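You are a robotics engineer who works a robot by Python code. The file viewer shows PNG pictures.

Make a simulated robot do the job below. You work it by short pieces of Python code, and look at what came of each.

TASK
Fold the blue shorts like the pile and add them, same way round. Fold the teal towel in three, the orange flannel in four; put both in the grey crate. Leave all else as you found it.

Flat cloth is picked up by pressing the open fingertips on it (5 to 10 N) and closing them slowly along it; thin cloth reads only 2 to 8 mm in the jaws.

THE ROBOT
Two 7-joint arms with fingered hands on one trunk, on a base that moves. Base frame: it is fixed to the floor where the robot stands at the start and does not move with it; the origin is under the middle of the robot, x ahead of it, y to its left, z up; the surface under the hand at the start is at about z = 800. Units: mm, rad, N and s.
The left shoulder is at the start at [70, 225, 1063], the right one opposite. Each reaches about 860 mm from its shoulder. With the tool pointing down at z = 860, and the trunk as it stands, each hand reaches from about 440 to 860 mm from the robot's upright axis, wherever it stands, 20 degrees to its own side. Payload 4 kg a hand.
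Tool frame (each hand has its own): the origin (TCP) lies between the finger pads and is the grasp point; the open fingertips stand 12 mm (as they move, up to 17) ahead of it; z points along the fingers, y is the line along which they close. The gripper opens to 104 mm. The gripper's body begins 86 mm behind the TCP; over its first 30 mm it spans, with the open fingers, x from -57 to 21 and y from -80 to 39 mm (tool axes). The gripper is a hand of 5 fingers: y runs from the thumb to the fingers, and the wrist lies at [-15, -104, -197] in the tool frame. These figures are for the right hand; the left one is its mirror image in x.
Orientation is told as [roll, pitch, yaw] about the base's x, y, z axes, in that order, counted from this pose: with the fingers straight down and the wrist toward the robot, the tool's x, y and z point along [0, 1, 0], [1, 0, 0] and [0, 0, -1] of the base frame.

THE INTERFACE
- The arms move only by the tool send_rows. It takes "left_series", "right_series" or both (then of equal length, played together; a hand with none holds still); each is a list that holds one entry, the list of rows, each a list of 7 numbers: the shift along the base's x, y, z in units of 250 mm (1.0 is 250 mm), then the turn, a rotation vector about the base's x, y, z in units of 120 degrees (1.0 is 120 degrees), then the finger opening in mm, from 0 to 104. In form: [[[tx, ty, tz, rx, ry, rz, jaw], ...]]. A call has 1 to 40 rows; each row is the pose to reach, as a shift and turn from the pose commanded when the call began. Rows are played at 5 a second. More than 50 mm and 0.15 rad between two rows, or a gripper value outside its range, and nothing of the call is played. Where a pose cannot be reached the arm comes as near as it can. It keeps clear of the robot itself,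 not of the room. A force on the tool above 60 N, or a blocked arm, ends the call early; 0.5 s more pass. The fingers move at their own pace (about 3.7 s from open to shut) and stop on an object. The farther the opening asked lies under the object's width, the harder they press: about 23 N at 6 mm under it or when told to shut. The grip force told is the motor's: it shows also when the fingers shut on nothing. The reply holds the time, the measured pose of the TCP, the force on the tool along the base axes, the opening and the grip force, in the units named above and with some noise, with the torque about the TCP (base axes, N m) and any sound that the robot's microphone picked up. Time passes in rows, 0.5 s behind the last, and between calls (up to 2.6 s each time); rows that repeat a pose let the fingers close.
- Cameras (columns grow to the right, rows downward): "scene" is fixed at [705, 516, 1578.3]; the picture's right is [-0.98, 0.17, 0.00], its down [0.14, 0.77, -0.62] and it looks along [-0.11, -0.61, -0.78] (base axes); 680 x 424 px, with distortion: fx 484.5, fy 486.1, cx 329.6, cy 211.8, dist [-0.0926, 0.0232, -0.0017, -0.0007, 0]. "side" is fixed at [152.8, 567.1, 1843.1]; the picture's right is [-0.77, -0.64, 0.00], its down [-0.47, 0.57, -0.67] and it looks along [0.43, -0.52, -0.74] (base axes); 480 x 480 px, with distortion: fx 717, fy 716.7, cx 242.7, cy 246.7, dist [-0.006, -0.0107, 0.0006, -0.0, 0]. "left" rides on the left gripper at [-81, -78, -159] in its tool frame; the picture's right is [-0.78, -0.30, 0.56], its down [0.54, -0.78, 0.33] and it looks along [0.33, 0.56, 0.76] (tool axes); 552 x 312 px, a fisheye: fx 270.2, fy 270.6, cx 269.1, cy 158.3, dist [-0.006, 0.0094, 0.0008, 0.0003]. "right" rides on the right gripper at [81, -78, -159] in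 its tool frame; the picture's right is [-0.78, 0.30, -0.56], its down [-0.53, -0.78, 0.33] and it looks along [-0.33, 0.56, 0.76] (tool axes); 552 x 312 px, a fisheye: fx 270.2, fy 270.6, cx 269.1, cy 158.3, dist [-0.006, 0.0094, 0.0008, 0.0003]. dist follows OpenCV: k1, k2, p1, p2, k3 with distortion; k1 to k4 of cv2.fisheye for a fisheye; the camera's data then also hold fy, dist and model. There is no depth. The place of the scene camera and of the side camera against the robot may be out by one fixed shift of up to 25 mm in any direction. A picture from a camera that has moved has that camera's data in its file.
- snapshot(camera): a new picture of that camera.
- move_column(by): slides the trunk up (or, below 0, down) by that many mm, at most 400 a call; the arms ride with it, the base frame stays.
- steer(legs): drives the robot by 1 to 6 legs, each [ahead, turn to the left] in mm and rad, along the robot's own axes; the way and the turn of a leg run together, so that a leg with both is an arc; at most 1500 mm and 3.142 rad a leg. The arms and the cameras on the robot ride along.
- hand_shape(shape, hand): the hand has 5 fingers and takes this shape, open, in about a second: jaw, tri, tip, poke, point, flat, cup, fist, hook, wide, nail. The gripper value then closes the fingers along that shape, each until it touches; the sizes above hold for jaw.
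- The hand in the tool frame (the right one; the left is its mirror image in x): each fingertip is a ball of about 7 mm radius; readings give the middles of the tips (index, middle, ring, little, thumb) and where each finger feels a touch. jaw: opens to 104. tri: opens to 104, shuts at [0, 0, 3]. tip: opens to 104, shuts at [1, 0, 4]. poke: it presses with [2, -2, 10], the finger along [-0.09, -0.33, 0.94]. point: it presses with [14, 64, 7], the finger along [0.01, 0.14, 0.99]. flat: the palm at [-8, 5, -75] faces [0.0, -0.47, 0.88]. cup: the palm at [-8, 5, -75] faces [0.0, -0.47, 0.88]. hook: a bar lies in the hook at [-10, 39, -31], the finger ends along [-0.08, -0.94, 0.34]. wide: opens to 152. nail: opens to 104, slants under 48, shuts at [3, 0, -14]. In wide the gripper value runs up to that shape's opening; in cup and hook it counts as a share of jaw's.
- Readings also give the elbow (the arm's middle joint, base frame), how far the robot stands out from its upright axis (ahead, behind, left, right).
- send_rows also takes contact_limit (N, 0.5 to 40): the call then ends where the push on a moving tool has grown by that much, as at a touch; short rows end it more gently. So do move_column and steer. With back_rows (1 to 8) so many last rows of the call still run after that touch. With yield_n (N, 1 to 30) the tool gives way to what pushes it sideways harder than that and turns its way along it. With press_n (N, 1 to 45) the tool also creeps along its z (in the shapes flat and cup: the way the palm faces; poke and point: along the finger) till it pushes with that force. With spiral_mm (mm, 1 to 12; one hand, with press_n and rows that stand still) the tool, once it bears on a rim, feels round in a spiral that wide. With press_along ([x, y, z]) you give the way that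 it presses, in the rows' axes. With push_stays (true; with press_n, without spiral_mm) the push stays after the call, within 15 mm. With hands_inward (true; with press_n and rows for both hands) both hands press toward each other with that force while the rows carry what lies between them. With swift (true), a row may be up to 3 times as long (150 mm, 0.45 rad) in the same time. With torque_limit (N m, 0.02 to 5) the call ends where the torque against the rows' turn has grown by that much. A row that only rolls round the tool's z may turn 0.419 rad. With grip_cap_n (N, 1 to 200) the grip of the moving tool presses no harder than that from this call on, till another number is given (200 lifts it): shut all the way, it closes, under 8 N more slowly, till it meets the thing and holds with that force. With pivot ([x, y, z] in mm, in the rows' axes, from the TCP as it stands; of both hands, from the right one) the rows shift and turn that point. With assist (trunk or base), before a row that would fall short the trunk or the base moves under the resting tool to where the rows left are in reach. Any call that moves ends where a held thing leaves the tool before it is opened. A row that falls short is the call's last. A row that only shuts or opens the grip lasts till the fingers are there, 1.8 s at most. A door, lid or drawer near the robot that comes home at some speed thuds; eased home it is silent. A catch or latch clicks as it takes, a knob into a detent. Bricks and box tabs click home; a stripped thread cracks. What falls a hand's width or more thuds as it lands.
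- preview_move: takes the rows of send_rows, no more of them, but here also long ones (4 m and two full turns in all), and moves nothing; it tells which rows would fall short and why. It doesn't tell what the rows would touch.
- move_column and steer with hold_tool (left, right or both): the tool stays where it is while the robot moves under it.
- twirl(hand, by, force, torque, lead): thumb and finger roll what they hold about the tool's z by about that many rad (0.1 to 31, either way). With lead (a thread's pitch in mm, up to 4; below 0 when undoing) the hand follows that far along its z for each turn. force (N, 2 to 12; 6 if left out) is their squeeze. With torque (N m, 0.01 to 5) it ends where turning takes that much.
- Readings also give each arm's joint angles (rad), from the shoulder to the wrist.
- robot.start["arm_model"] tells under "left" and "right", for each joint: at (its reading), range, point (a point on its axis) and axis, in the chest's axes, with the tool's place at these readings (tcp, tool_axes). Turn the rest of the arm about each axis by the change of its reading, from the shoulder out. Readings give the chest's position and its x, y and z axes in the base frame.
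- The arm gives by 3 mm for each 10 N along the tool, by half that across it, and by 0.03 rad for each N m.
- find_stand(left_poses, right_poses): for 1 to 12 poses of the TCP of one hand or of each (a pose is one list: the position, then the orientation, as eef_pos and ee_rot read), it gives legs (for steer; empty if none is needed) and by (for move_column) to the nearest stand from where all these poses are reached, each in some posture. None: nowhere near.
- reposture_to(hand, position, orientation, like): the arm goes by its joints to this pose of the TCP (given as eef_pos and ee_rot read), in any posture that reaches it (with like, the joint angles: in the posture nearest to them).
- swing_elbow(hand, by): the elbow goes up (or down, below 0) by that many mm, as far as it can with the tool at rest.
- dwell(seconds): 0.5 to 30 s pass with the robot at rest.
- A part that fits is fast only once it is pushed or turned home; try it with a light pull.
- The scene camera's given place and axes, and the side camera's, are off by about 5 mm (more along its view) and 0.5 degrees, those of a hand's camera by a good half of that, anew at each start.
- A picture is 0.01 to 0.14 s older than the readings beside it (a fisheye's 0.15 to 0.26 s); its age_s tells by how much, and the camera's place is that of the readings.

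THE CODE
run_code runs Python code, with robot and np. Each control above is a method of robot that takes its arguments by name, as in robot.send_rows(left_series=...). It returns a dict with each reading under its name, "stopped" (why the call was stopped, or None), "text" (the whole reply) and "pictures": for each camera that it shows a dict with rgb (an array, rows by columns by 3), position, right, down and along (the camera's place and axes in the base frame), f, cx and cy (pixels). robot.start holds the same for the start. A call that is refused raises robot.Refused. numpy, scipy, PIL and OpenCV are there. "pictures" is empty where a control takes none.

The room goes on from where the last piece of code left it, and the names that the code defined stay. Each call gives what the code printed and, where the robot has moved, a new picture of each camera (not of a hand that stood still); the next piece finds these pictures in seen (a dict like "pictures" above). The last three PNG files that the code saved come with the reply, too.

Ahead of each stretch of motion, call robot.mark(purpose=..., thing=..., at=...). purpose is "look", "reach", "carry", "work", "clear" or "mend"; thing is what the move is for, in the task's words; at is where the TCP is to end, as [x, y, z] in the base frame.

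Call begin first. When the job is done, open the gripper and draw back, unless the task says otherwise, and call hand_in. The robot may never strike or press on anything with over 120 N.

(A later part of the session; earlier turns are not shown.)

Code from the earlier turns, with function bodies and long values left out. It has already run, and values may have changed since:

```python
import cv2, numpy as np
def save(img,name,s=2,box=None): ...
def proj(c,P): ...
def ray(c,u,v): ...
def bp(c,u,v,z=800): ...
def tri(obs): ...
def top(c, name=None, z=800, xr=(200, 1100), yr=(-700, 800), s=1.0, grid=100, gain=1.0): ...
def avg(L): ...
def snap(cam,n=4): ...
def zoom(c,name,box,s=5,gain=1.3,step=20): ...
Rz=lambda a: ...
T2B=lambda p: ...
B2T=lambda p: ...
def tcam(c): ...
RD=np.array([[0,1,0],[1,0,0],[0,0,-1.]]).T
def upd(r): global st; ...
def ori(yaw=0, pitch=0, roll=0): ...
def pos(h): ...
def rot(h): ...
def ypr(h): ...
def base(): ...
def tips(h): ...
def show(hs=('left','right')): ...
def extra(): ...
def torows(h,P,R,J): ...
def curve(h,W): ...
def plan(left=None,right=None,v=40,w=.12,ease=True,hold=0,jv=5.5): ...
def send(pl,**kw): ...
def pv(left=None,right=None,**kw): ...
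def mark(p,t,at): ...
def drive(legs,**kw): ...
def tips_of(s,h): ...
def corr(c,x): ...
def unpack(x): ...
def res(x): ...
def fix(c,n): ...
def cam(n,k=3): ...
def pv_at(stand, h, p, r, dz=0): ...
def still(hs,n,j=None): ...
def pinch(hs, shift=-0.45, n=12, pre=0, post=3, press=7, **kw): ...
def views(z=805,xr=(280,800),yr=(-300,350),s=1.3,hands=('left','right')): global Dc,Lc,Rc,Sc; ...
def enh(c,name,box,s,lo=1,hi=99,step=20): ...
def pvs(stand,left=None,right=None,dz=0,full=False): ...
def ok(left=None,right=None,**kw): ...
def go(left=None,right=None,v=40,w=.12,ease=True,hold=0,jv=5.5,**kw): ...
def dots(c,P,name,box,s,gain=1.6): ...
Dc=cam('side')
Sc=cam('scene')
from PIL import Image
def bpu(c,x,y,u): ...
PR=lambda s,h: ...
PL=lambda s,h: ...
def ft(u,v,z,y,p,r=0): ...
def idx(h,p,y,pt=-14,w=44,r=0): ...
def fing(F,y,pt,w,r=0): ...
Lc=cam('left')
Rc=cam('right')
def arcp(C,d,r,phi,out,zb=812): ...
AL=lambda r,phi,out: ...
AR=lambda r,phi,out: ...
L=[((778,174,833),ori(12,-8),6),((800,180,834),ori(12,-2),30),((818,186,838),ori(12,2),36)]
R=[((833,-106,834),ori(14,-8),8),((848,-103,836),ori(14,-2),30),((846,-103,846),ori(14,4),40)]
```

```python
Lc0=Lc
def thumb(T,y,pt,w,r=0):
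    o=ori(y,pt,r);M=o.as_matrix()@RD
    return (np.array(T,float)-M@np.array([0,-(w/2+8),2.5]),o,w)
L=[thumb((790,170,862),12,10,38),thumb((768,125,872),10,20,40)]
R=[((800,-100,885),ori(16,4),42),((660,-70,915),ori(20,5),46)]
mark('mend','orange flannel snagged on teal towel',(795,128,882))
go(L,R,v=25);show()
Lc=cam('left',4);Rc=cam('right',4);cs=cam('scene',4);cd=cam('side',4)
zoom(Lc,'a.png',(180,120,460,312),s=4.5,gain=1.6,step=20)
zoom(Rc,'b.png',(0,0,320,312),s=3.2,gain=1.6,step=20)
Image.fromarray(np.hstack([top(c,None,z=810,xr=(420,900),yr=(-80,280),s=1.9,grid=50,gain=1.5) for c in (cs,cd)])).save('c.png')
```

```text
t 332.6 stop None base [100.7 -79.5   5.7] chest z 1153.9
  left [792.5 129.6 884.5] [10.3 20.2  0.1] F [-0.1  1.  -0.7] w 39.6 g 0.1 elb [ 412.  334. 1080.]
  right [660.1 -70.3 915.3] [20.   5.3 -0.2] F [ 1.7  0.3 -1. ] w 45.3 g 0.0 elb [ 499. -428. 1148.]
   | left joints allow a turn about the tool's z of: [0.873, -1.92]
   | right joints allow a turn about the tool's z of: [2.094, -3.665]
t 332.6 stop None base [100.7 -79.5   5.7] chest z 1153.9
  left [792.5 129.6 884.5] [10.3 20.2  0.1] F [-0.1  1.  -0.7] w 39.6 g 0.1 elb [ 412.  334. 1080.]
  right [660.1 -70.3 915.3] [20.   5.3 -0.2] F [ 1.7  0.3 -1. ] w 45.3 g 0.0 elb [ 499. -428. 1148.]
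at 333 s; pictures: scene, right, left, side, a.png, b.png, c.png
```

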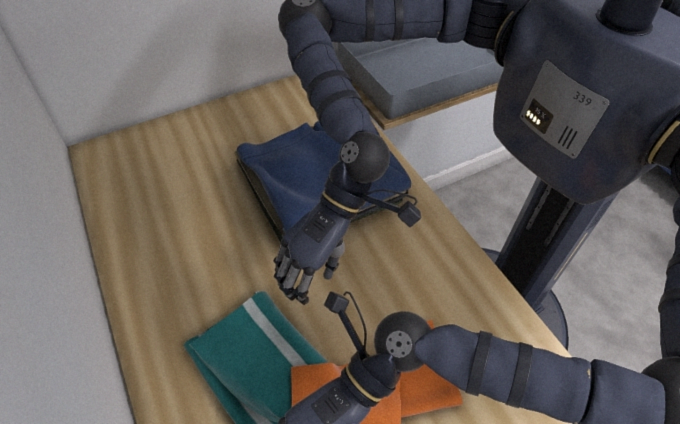

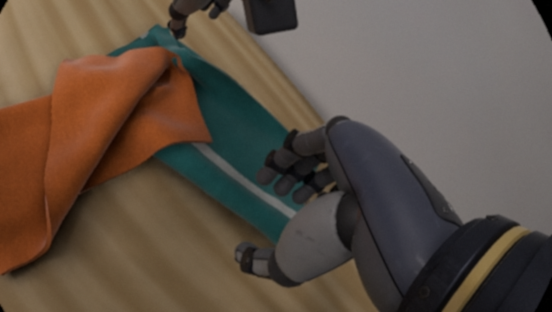

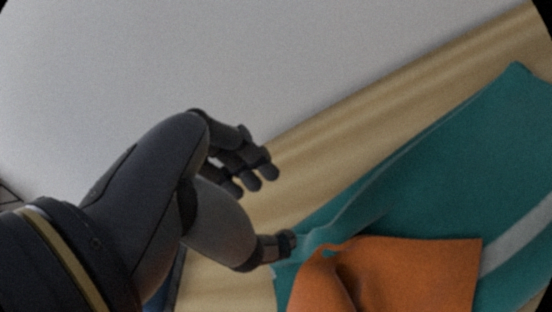

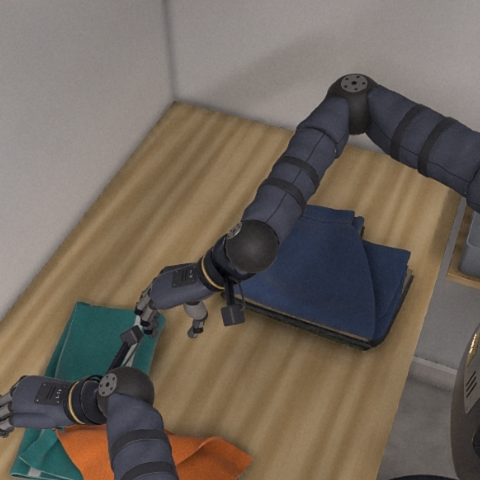

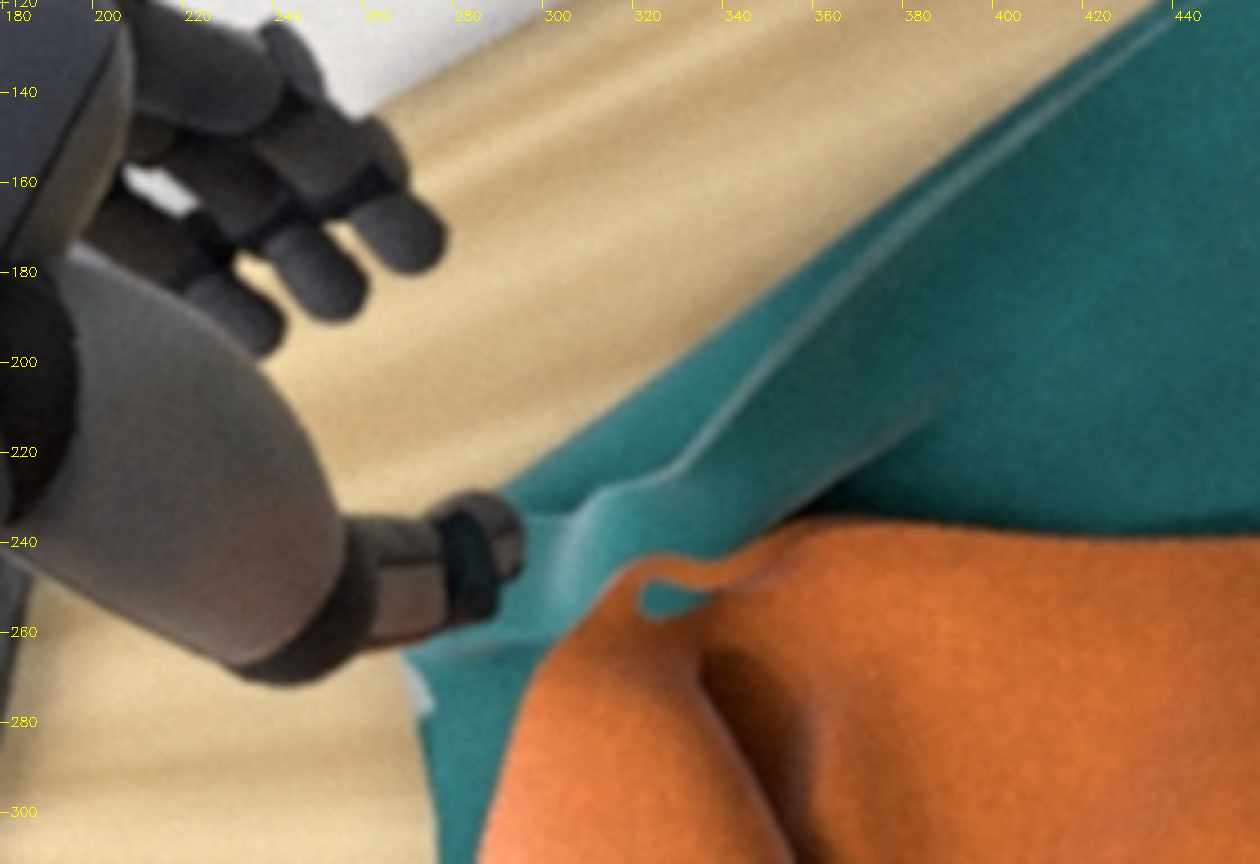

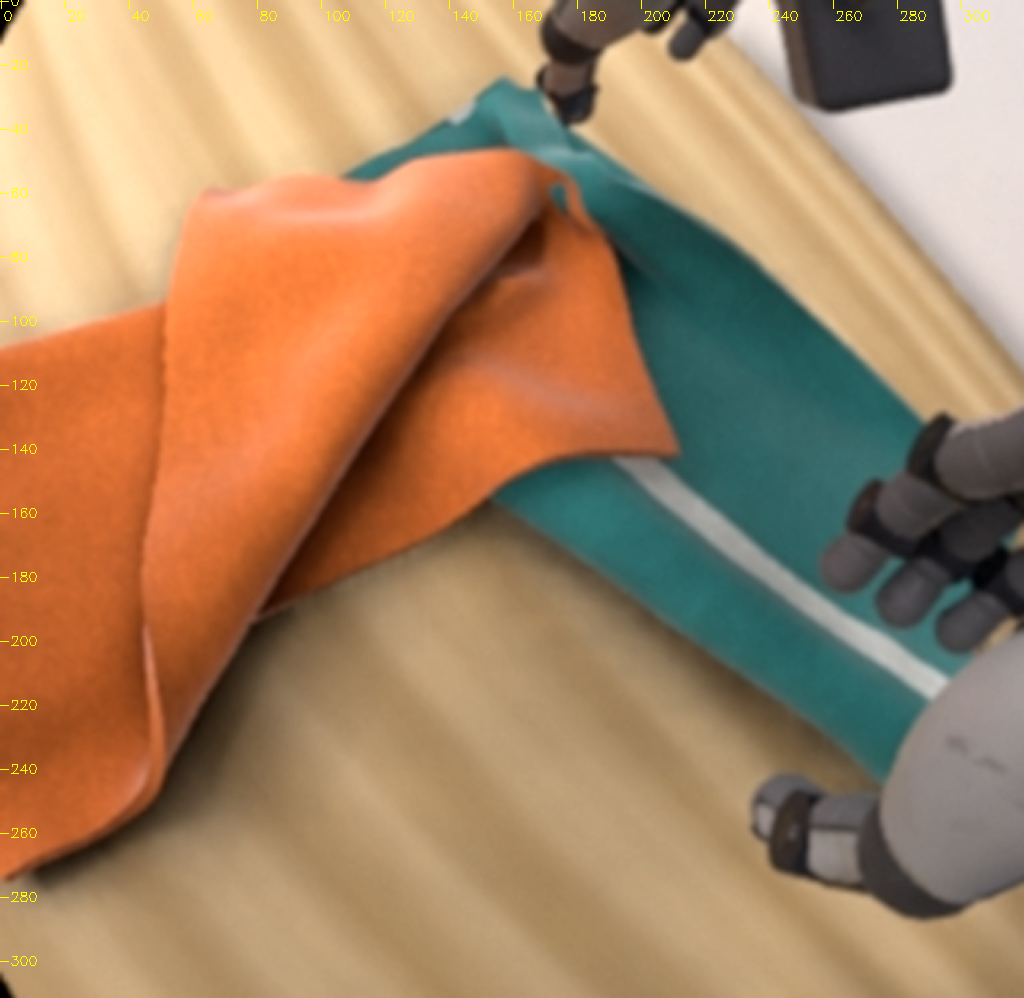

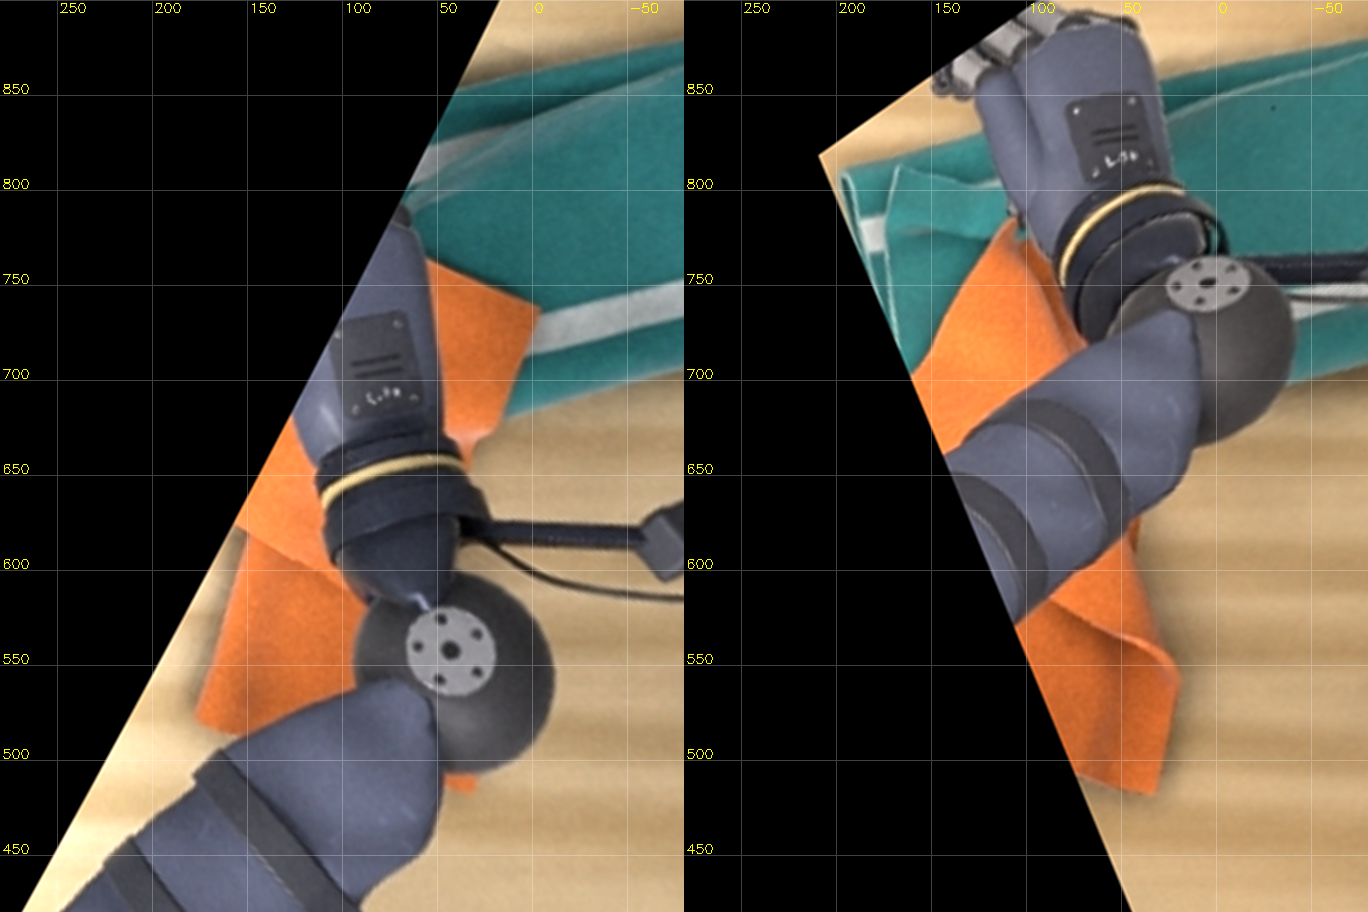

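```python
S,e=tri([(Lc,327,253),(Rc,174,61),(Lc0,390,248)]);print(S.round(1),e)
print('near-left',tri([(Rc,63,61),(cs,402,424)]),'near-right',tri([(Rc,212,141),(Lc,482,239),(cs,292,366)]))
```

```text
[769.6 114.3 831.7] [1.7122474056619128, 1.9451184860106703, 0.7983944191165449]
near-left (array([635.81297354, 162.84115645, 845.4670367 ]), [4.343469388060427, 4.343469388060134]) near-right (array([738.76142687,   2.4948668 , 827.64313801]), [1.8515123460065612, 2.671555421945349, 1.4159749237962556])
at 333 s; pictures: none, as the robot has not moved
```

```python
mark('mend','orange flannel snagged on teal towel',(796,119,836))
go([thumb((769,114.5,850),10,18,40),thumb((771,114.5,824),10,18,40)],None,v=14)
send(still(['left'],6),press_n=22,press_along=[0,0,-1]);show(['left']);extra();print(tips('left').round(0).tolist())
Lc=cam('left',3);Rc=cam('right',3)
Image.fromarray(np.hstack([zoom(Lc,None,(230,190,370,310),s=5,gain=1.7,step=20),zoom(Rc,None,(120,10,260,130),s=5,gain=1.7,step=20)])).save('a.png')
```

```text
t 334.3 stop None base [100.7 -79.5   5.7] chest z 1153.7
  left [797.3 118.8 837.1] [ 9.9 17.9  0. ] F [0.  2.2 4.6] w 37.8 g 0.0 elb [ 419.  315. 1061.]
   | left joints allow a turn about the tool's z of: [0.698, -1.745]
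t 336.1 stop None base [100.7 -79.5   5.7] chest z 1153.8
  left [796.9 117.9 831.3] [ 9.9 18.  -0.2] F [ 0.7  2.6 21.1] w 38.9 g 0.1 elb [ 418.  313. 1056.]
   | left_mean force: [-0.79, 1.73, 14.85]
   | right_mean force: [1.89, 0.8, -0.31]
   | left joints allow a turn about the tool's z of: [0.698, -1.571]
[[824.0, 116.0, 836.0], [822.0, 134.0, 836.0], [818.0, 150.0, 839.0], [813.0, 164.0, 852.0], [775.0, 115.0, 821.0]]
at 337 s; pictures: scene, left, side, a.png
```

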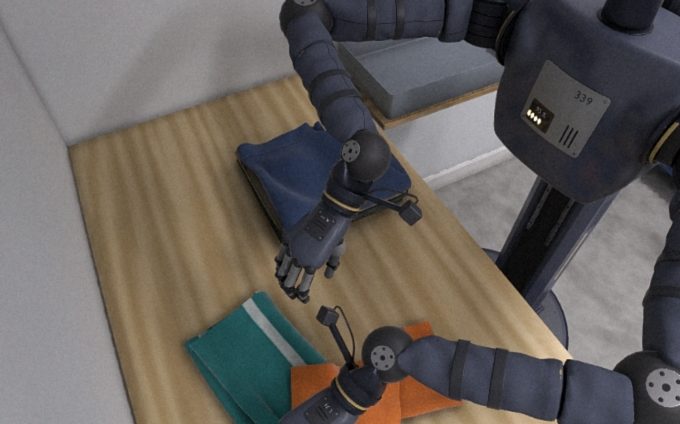

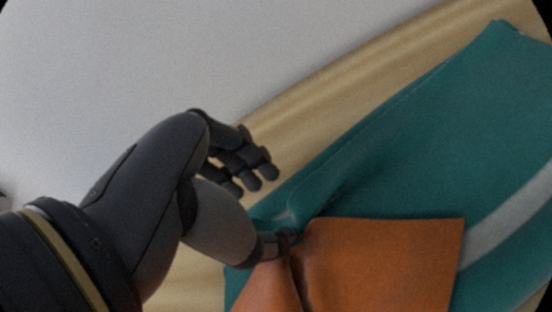

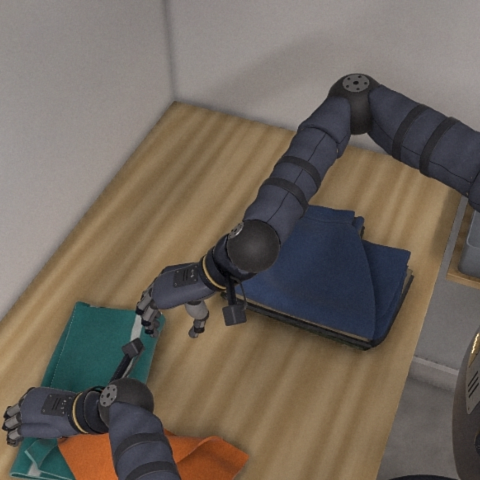

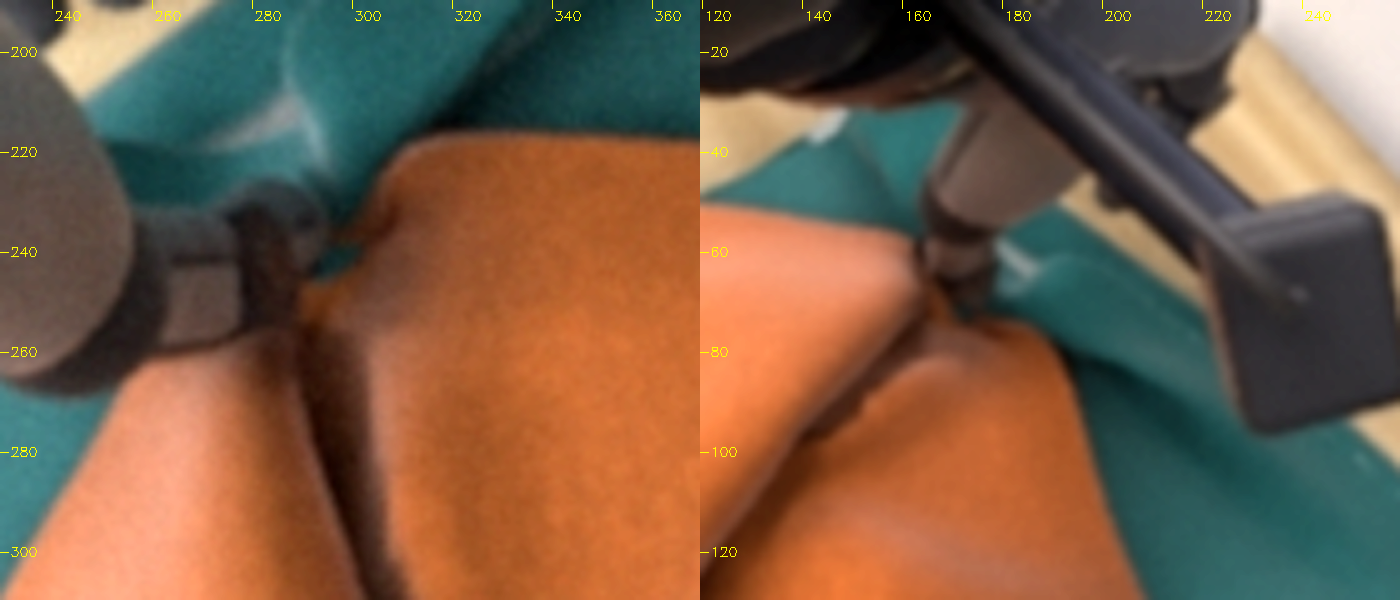

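```python
print(bp(Lc,296,243,816).round(1))
go([thumb((772,122,850),10,18,40)],None,v=14)
Lc=cam('left',3);Rc=cam('right',3)
Image.fromarray(np.hstack([zoom(Lc,None,(250,190,390,310),s=5,gain=1.7,step=20),zoom(Rc,None,(120,10,260,130),s=5,gain=1.7,step=20)])).save('a.png')
```

```text
[770.8 109.7 816. ]
t 338.2 stop None base [100.6 -79.6   5.7] chest z 1153.6
  left [797.5 127.5 846.5] [ 9.9 17.9  0. ] F [-0.5 -1.   0.2] w 42.9 g 0.1 elb [ 414.  322. 1064.]
   | left joints allow a turn about the tool's z of: [0.698, -1.745]
at 339 s; pictures: scene, left, side, a.png
```

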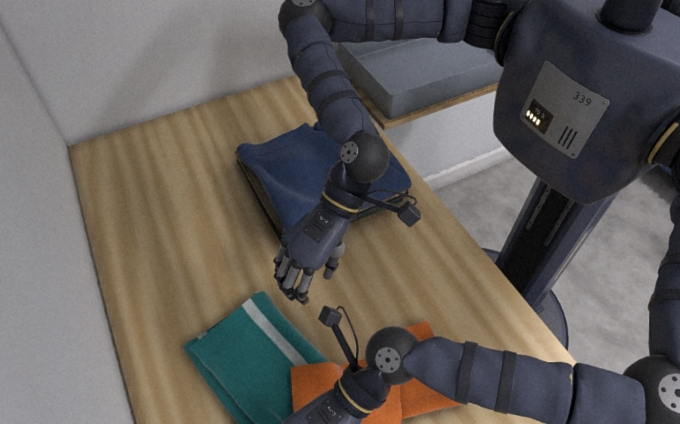

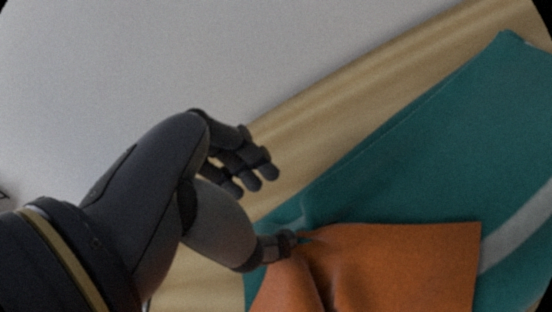

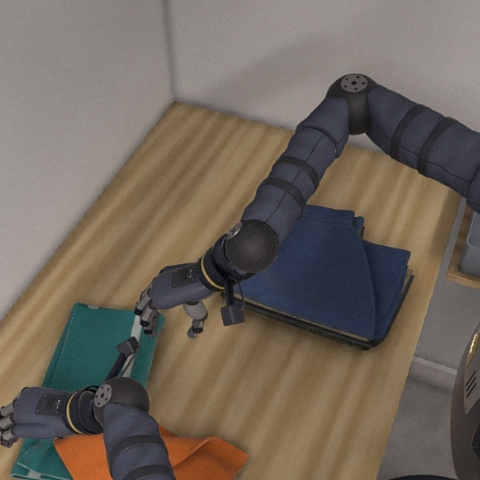

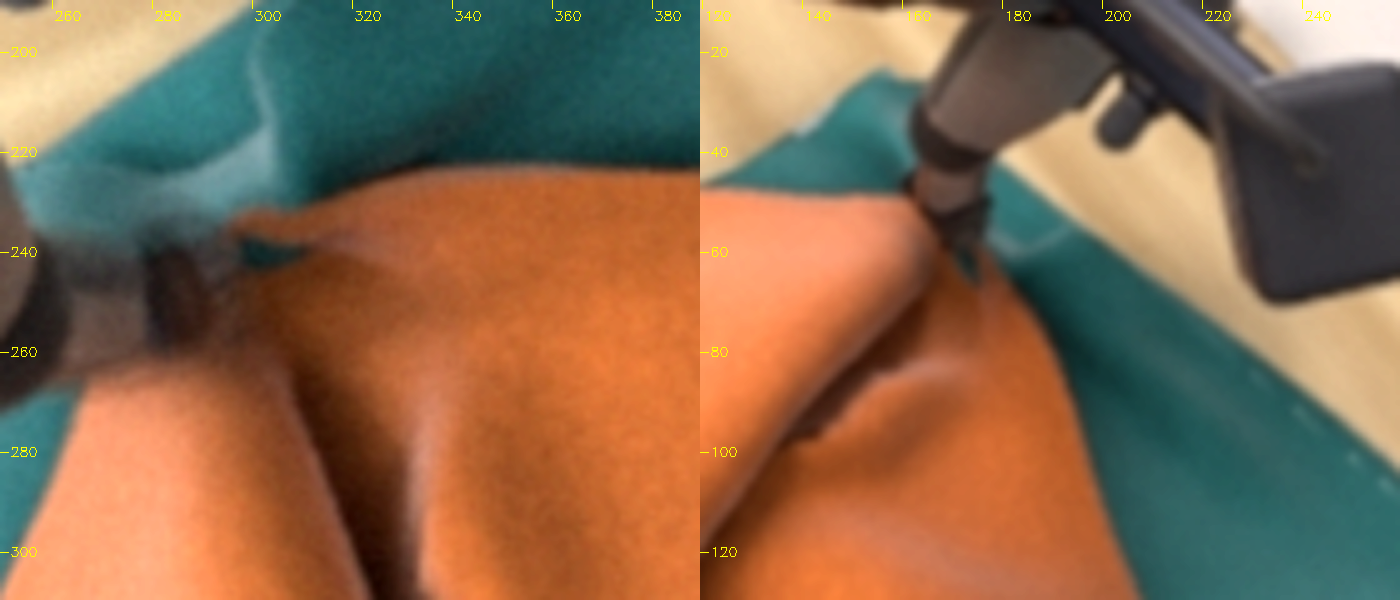

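```python
mark('reach','orange flannel',(570,100,890))
L=[((785,135,880),ori(5,15),42),((700,175,905),ori(-15,10),40),((632,168,900),ori(-33,8),38)]
R=[((620,-55,915),ori(35,4),46),((550,-10,905),ori(60,2),46),((505,25,880),ori(80,2),44)]
go(L,R,v=28);show()
views(z=812,xr=(440,860),yr=(-80,280),s=1.9)
Image.fromarray(np.hstack([zoom(Lc,None,(200,60,552,312),s=2,gain=1.7,step=40),zoom(Rc,None,(100,60,452,312),s=2,gain=1.7,step=40)])).save('c.png')
```

```text
t 341.4 stop None base [100.7 -79.5   5.7] chest z 1153.2
  left [632.  168.2 899.7] [-33.    8.1   0.2] F [0.4 1.3 0.1] w 39.2 g 0.0 elb [ 293.  445. 1137.]
  right [505.1  25.3 879.7] [80.1  1.7  0.1] F [ 0.2 -0.6 -0.2] w 44.7 g 0.1 elb [ 512. -388. 1147.]
   | left joints allow a turn about the tool's z of: [3.142, -2.618]
   | right joints allow a turn about the tool's z of: [2.618, -3.142]
t 341.4 stop None base [100.7 -79.5   5.7] chest z 1153.2
  left [632.  168.2 899.7] [-33.    8.1   0.2] F [0.4 1.3 0.1] w 39.2 g 0.0 elb [ 293.  445. 1137.]
  right [505.1  25.3 879.7] [80.1  1.7  0.1] F [ 0.2 -0.6 -0.2] w 44.7 g 0.1 elb [ 512. -388. 1147.]
at 341 s; pictures: scene, right, left, side, a.png, b.png, c.png
```

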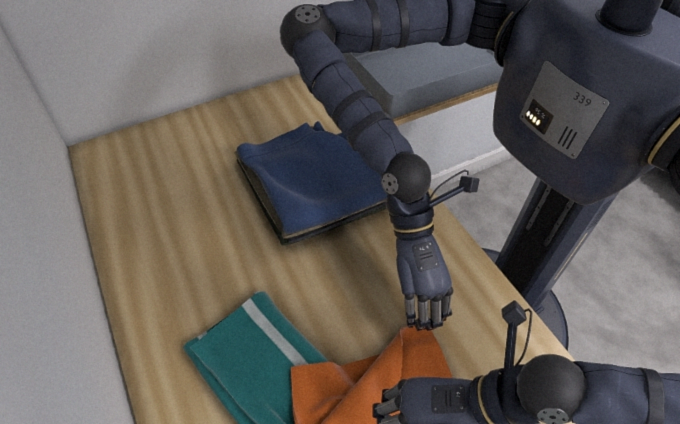

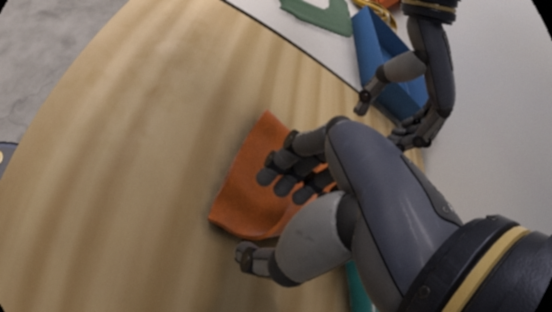

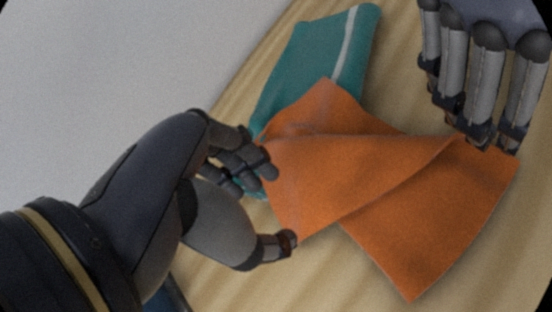

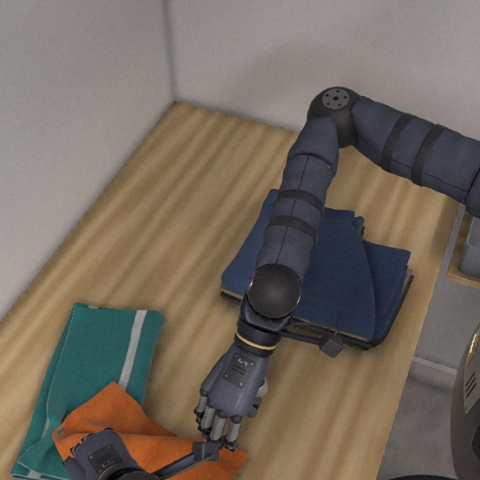

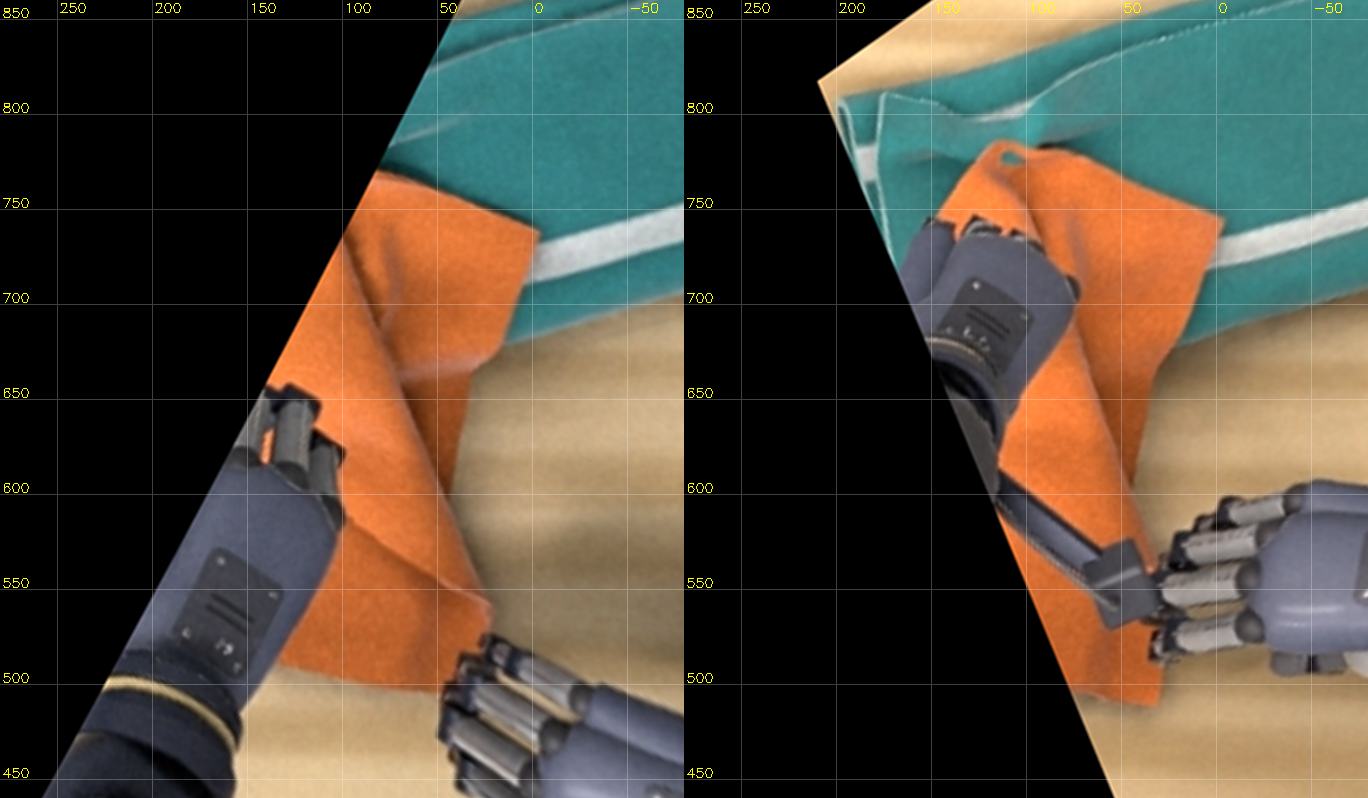

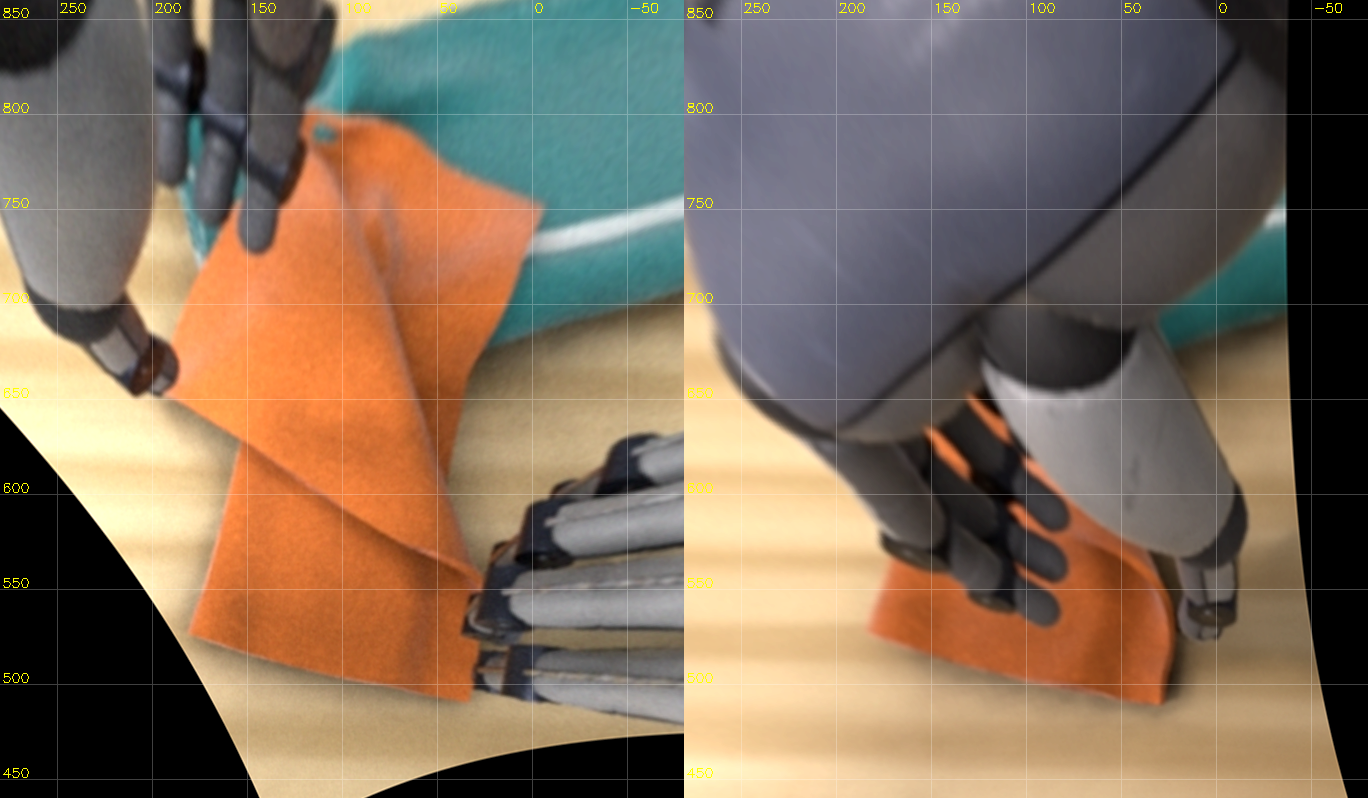

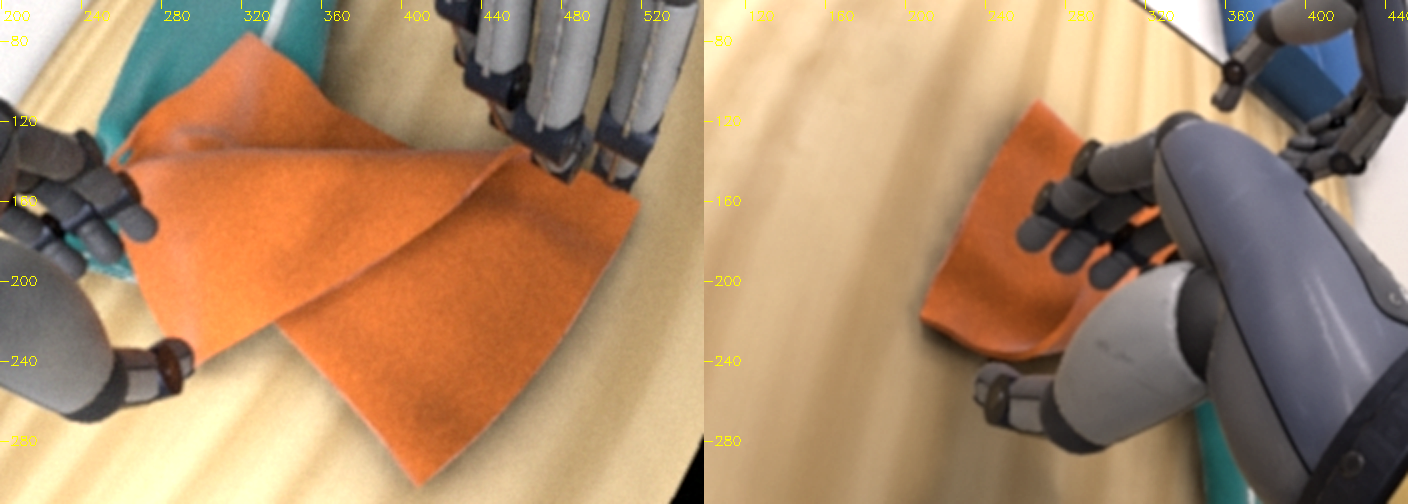

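```python
Q,e=tri([(Rc,209,218),(Lc,519,161),(cd if False else Dc,247.5,453)]);print('Q',Q.round(1),np.round(e,1))
print('M',tri([(Rc,267,110),(Lc,410,302)]))
print('NR',tri([(Lc,324,76),(Dc,114,383),(Sc,292,366)]))
zoom(Lc,'a.png',(250,180,370,290),s=8,gain=1.7,step=10)
# side edge of the top panel: left camera against the earlier and present fixed views
for z in (825,835,845):
    print(z,[bp(Lc,x,y,z).round(0).tolist() for x,y in ((299,240),(337,221),(400,181))],[bp(Sc,x,y,z).round(0).tolist() for x,y in ((402,424),(402,380))])
a=np.array([-.955,.297]);b=np.array([.297,.955]);NR=np.array([738.,2.])
FL=lambda A,B,z:(*(NR+A*a+B*b),z)
L=[((640,160,850),ori(-33,30),0),(FL(25,150,925),ori(-60,15),0),(FL(15,130,944),ori(-75,5),0),(FL(15,55,915),ori(-85,-5),0),(FL(15,10,842),ori(-90,-10),0)]
R=[((505,42,822),ori(80,15),0),(FL(243,70,900),ori(76,8),0),(FL(245,143,925),ori(73,5),0),(FL(245,60,900),ori(73,5),0),(FL(245,10,824),ori(73,15),0)]
pv(L,R,v=30)
```

```text
Q [491.5  30.3 809.7] [0.2 2.  2.1]
M (array([526.40882289, 179.02044843, 815.49542905]), [0.5386439488752568, 0.5386439488751448])
NR (array([736.91108803,   3.02570198, 823.96906851]), [0.7092272211799042, 1.79028698767878, 1.932231094541222])
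825 [[645.0, 188.0, 825.0], [620.0, 153.0, 825.0], [585.0, 96.0, 825.0]] [[627.0, 162.0, 825.0], [591.0, 103.0, 825.0]]
835 [[638.0, 187.0, 835.0], [615.0, 153.0, 835.0], [582.0, 99.0, 835.0]] [[629.0, 163.0, 835.0], [594.0, 106.0, 835.0]]
845 [[632.0, 185.0, 845.0], [610.0, 153.0, 845.0], [578.0, 101.0, 845.0]] [[632.0, 165.0, 845.0], [596.0, 108.0, 845.0]]
24 rows: every row is in reach
left fingertips at the last pose, as now bent (base frame): [[692.0, 202.0, 833.0], [708.0, 206.0, 833.0], [724.0, 211.0, 836.0], [740.0, 211.0, 849.0], [682.0, 254.0, 844.0]]
right fingertips at the last pose, as now bent (base frame): [[454.0, 258.0, 828.0], [471.0, 258.0, 828.0], [488.0, 258.0, 831.0], [502.0, 257.0, 844.0], [460.0, 201.0, 813.0]]
at 341 s; pictures: scene, side, a.png
```

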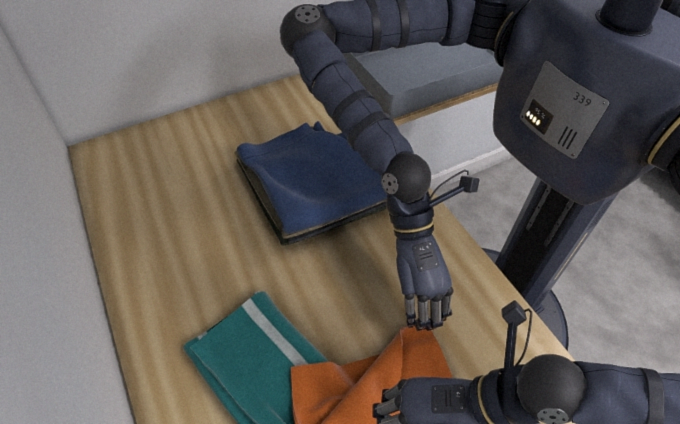

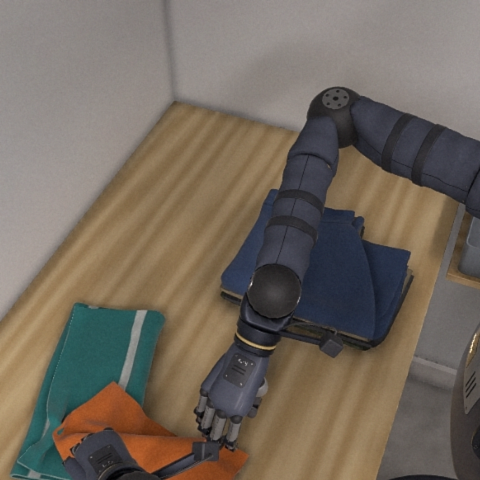

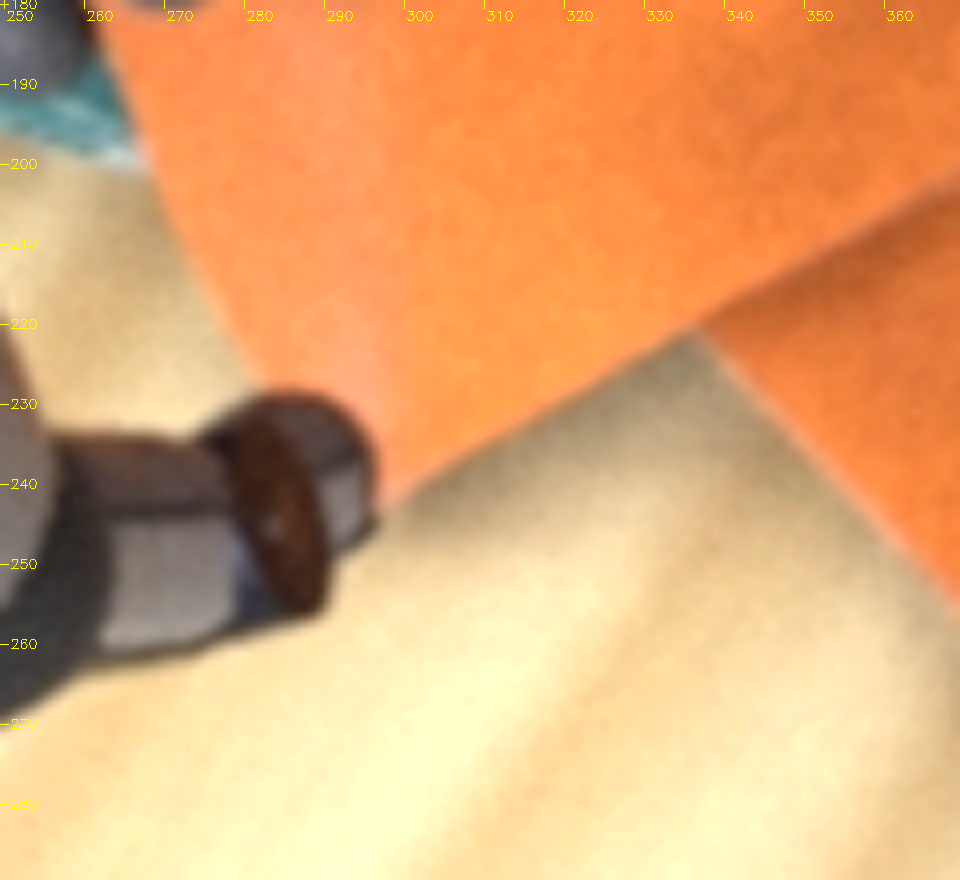

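```python
KL=np.array([641,182.5,0]);nL=np.array([.855,-.52,0]);KQ=np.array([510,28,0]);nQ=np.array([.12,.99,0]);Z=np.array([0,0,1.])
L=[thumb(KL-18*nL+Z*860,-31,22,32),thumb(KL-17*nL+Z*825,-31,29,28),thumb(KL-15*nL+Z*811,-31,30,28),thumb(KL-3*nL+Z*810.5,-31,30,28)]
FQ=KQ+25*nQ
R=[fing(FQ+Z*855,82,3,34),fing(FQ+Z*830,83,3,28),fing(FQ+Z*818,83,3,28),fing(FQ+Z*811.5,83,3,28)]
mark('reach','orange flannel',(580,105,818))
go(L,R,v=14);show();extra()
Lc=cam('left');Rc=cam('right')
Image.fromarray(np.hstack([zoom(Lc,None,(200,120,380,300),s=4,gain=1.8,step=20),zoom(Rc,None,(170,120,350,300),s=4,gain=1.8,step=20)])).save('a.png')
```

```text
t 343.5 stop None base [100.7 -79.5   5.7] chest z 1152.9
  left [653.2 174.3 823.6] [-31.2  29.9  -0.1] F [-1.2  0.3  0.4] w 29.0 g 0.0 elb [ 251.  442. 1043.]
  right [510.   32.4 814.7] [82.9  3.1  0. ] F [ 0.4 -0.3  0.6] w 28.2 g 0.0 elb [ 512. -377. 1107.]
   | left_touch: [-, -, -, -, [-3.9, -25.0, 11.5]]
   | left joints allow a turn about the tool's z of: [4.887, -2.443]
   | right joints allow a turn about the tool's z of: [2.618, -0.175]
t 343.5 stop None base [100.7 -79.5   5.7] chest z 1152.9
  left [653.2 174.3 823.6] [-31.2  29.9  -0.1] F [-1.2  0.3  0.4] w 29.0 g 0.0 elb [ 251.  442. 1043.]
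  right [510.   32.4 814.7] [82.9  3.1  0. ] F [ 0.4 -0.3  0.6] w 28.2 g 0.0 elb [ 512. -377. 1107.]
   | left_touch: [-, -, -, -, [-3.9, -25.0, 11.5]]
   | left joints allow a turn about the tool's z of: [4.887, -2.443]
   | right joints allow a turn about the tool's z of: [2.618, -0.175]
at 344 s; pictures: scene, right, left, side, a.png
```

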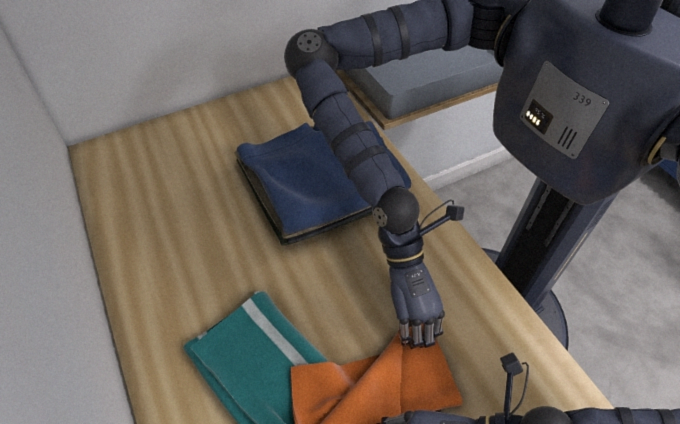

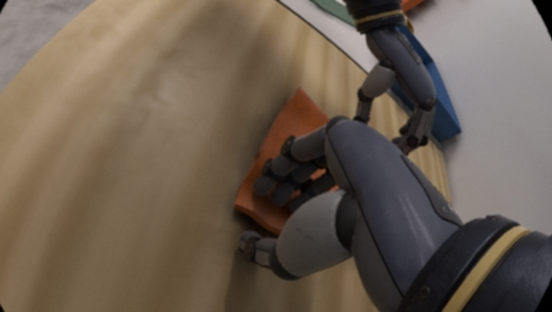

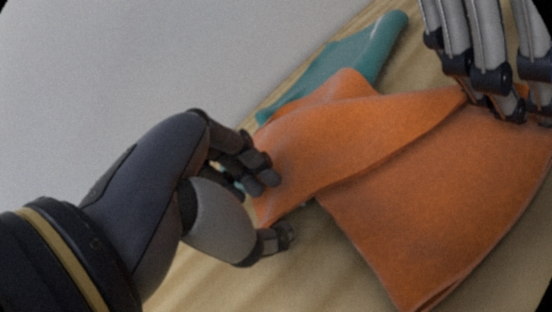

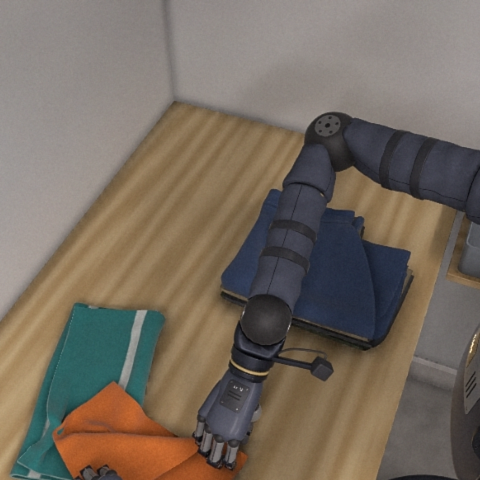

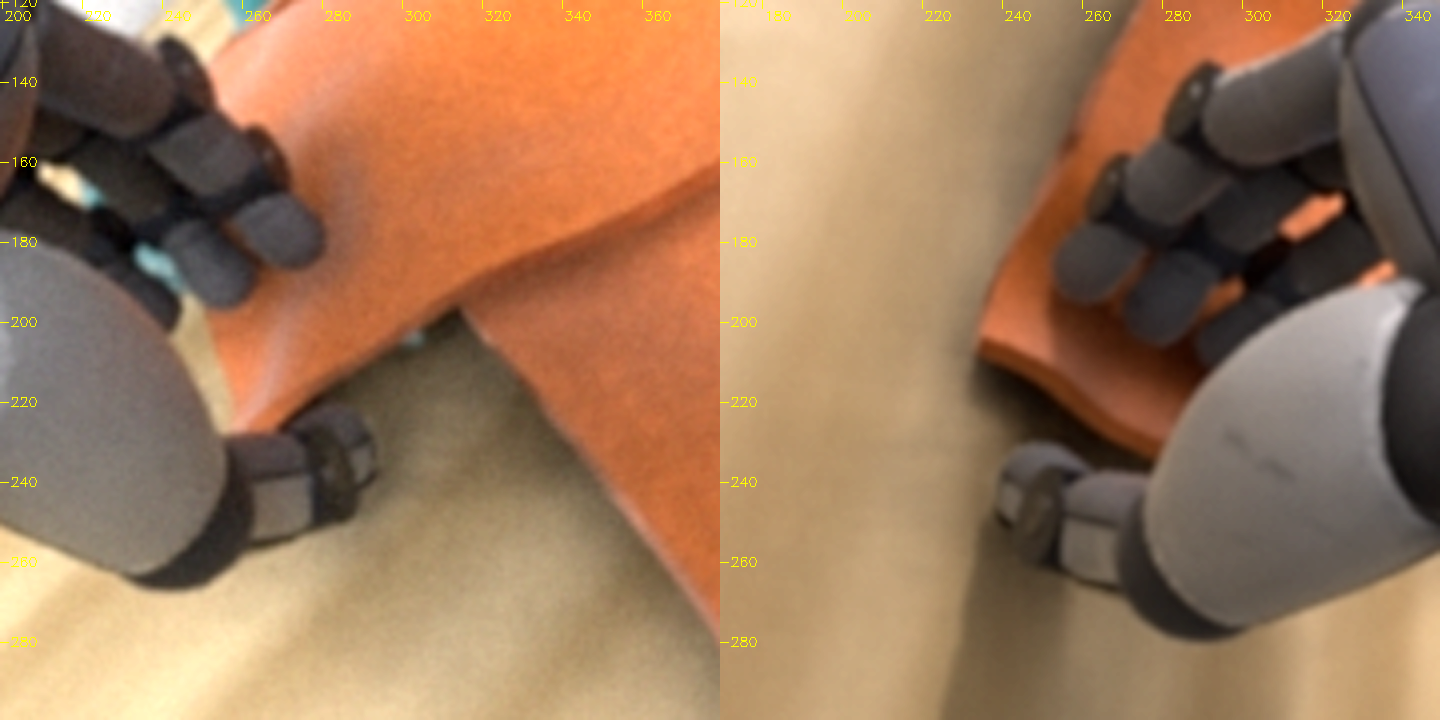

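```python
seq=[(24,3,811),(19,4,810.5),(15,1,810.5),(11,-5,810.5),(7,-9,811),(3,-10,812),(0,-10,813),(0,-10,813),(0,-10,813),(0,-10,813)]
W=[fing(FQ+Z*z,83,p,w) for w,p,z in seq]
rr=torows('right',[w[0] for w in W],[w[1] for w in W],[w[2] for w in W])
p0=pos('left');js=(24,19,15,11,7,3,0,0,0,0)
lr=torows('left',[p0+nL*min(3,i)+Z*min(2,i*.5) for i in range(1,11)],[ori(-31,30)]*10,js)
mark('work','orange flannel',(580,110,820))
send({'left_series':[lr],'right_series':[rr]});show();extra()
Lc=cam('left');Rc=cam('right')
Image.fromarray(np.hstack([zoom(Lc,None,(200,120,380,300),s=4,gain=1.8,step=20),zoom(Rc,None,(170,120,350,300),s=4,gain=1.8,step=20)])).save('a.png')
```

```text
t 346.0 stop None base [100.7 -79.5   5.7] chest z 1152.9
  left [656.4 173.5 826.2] [-30.7  29.9  -0.1] F [ 0.2  0.1 -0.1] w 5.9 g 23.4 elb [ 252.  442. 1041.]
  right [512.3  46.1 818.1] [83.3 -9.7  0. ] F [-1.3 -1.2  1.2] w 2.2 g 23.0 elb [ 524. -318. 1133.]
   | left_mean force: [0.0, 0.07, -0.16]
   | right_mean force: [-0.98, -1.51, 1.24]
   | left joints allow a turn about the tool's z of: [4.887, -2.443]
   | right joints allow a turn about the tool's z of: [2.443, -1.92]
at 346 s; pictures: scene, right, left, side, a.png
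```

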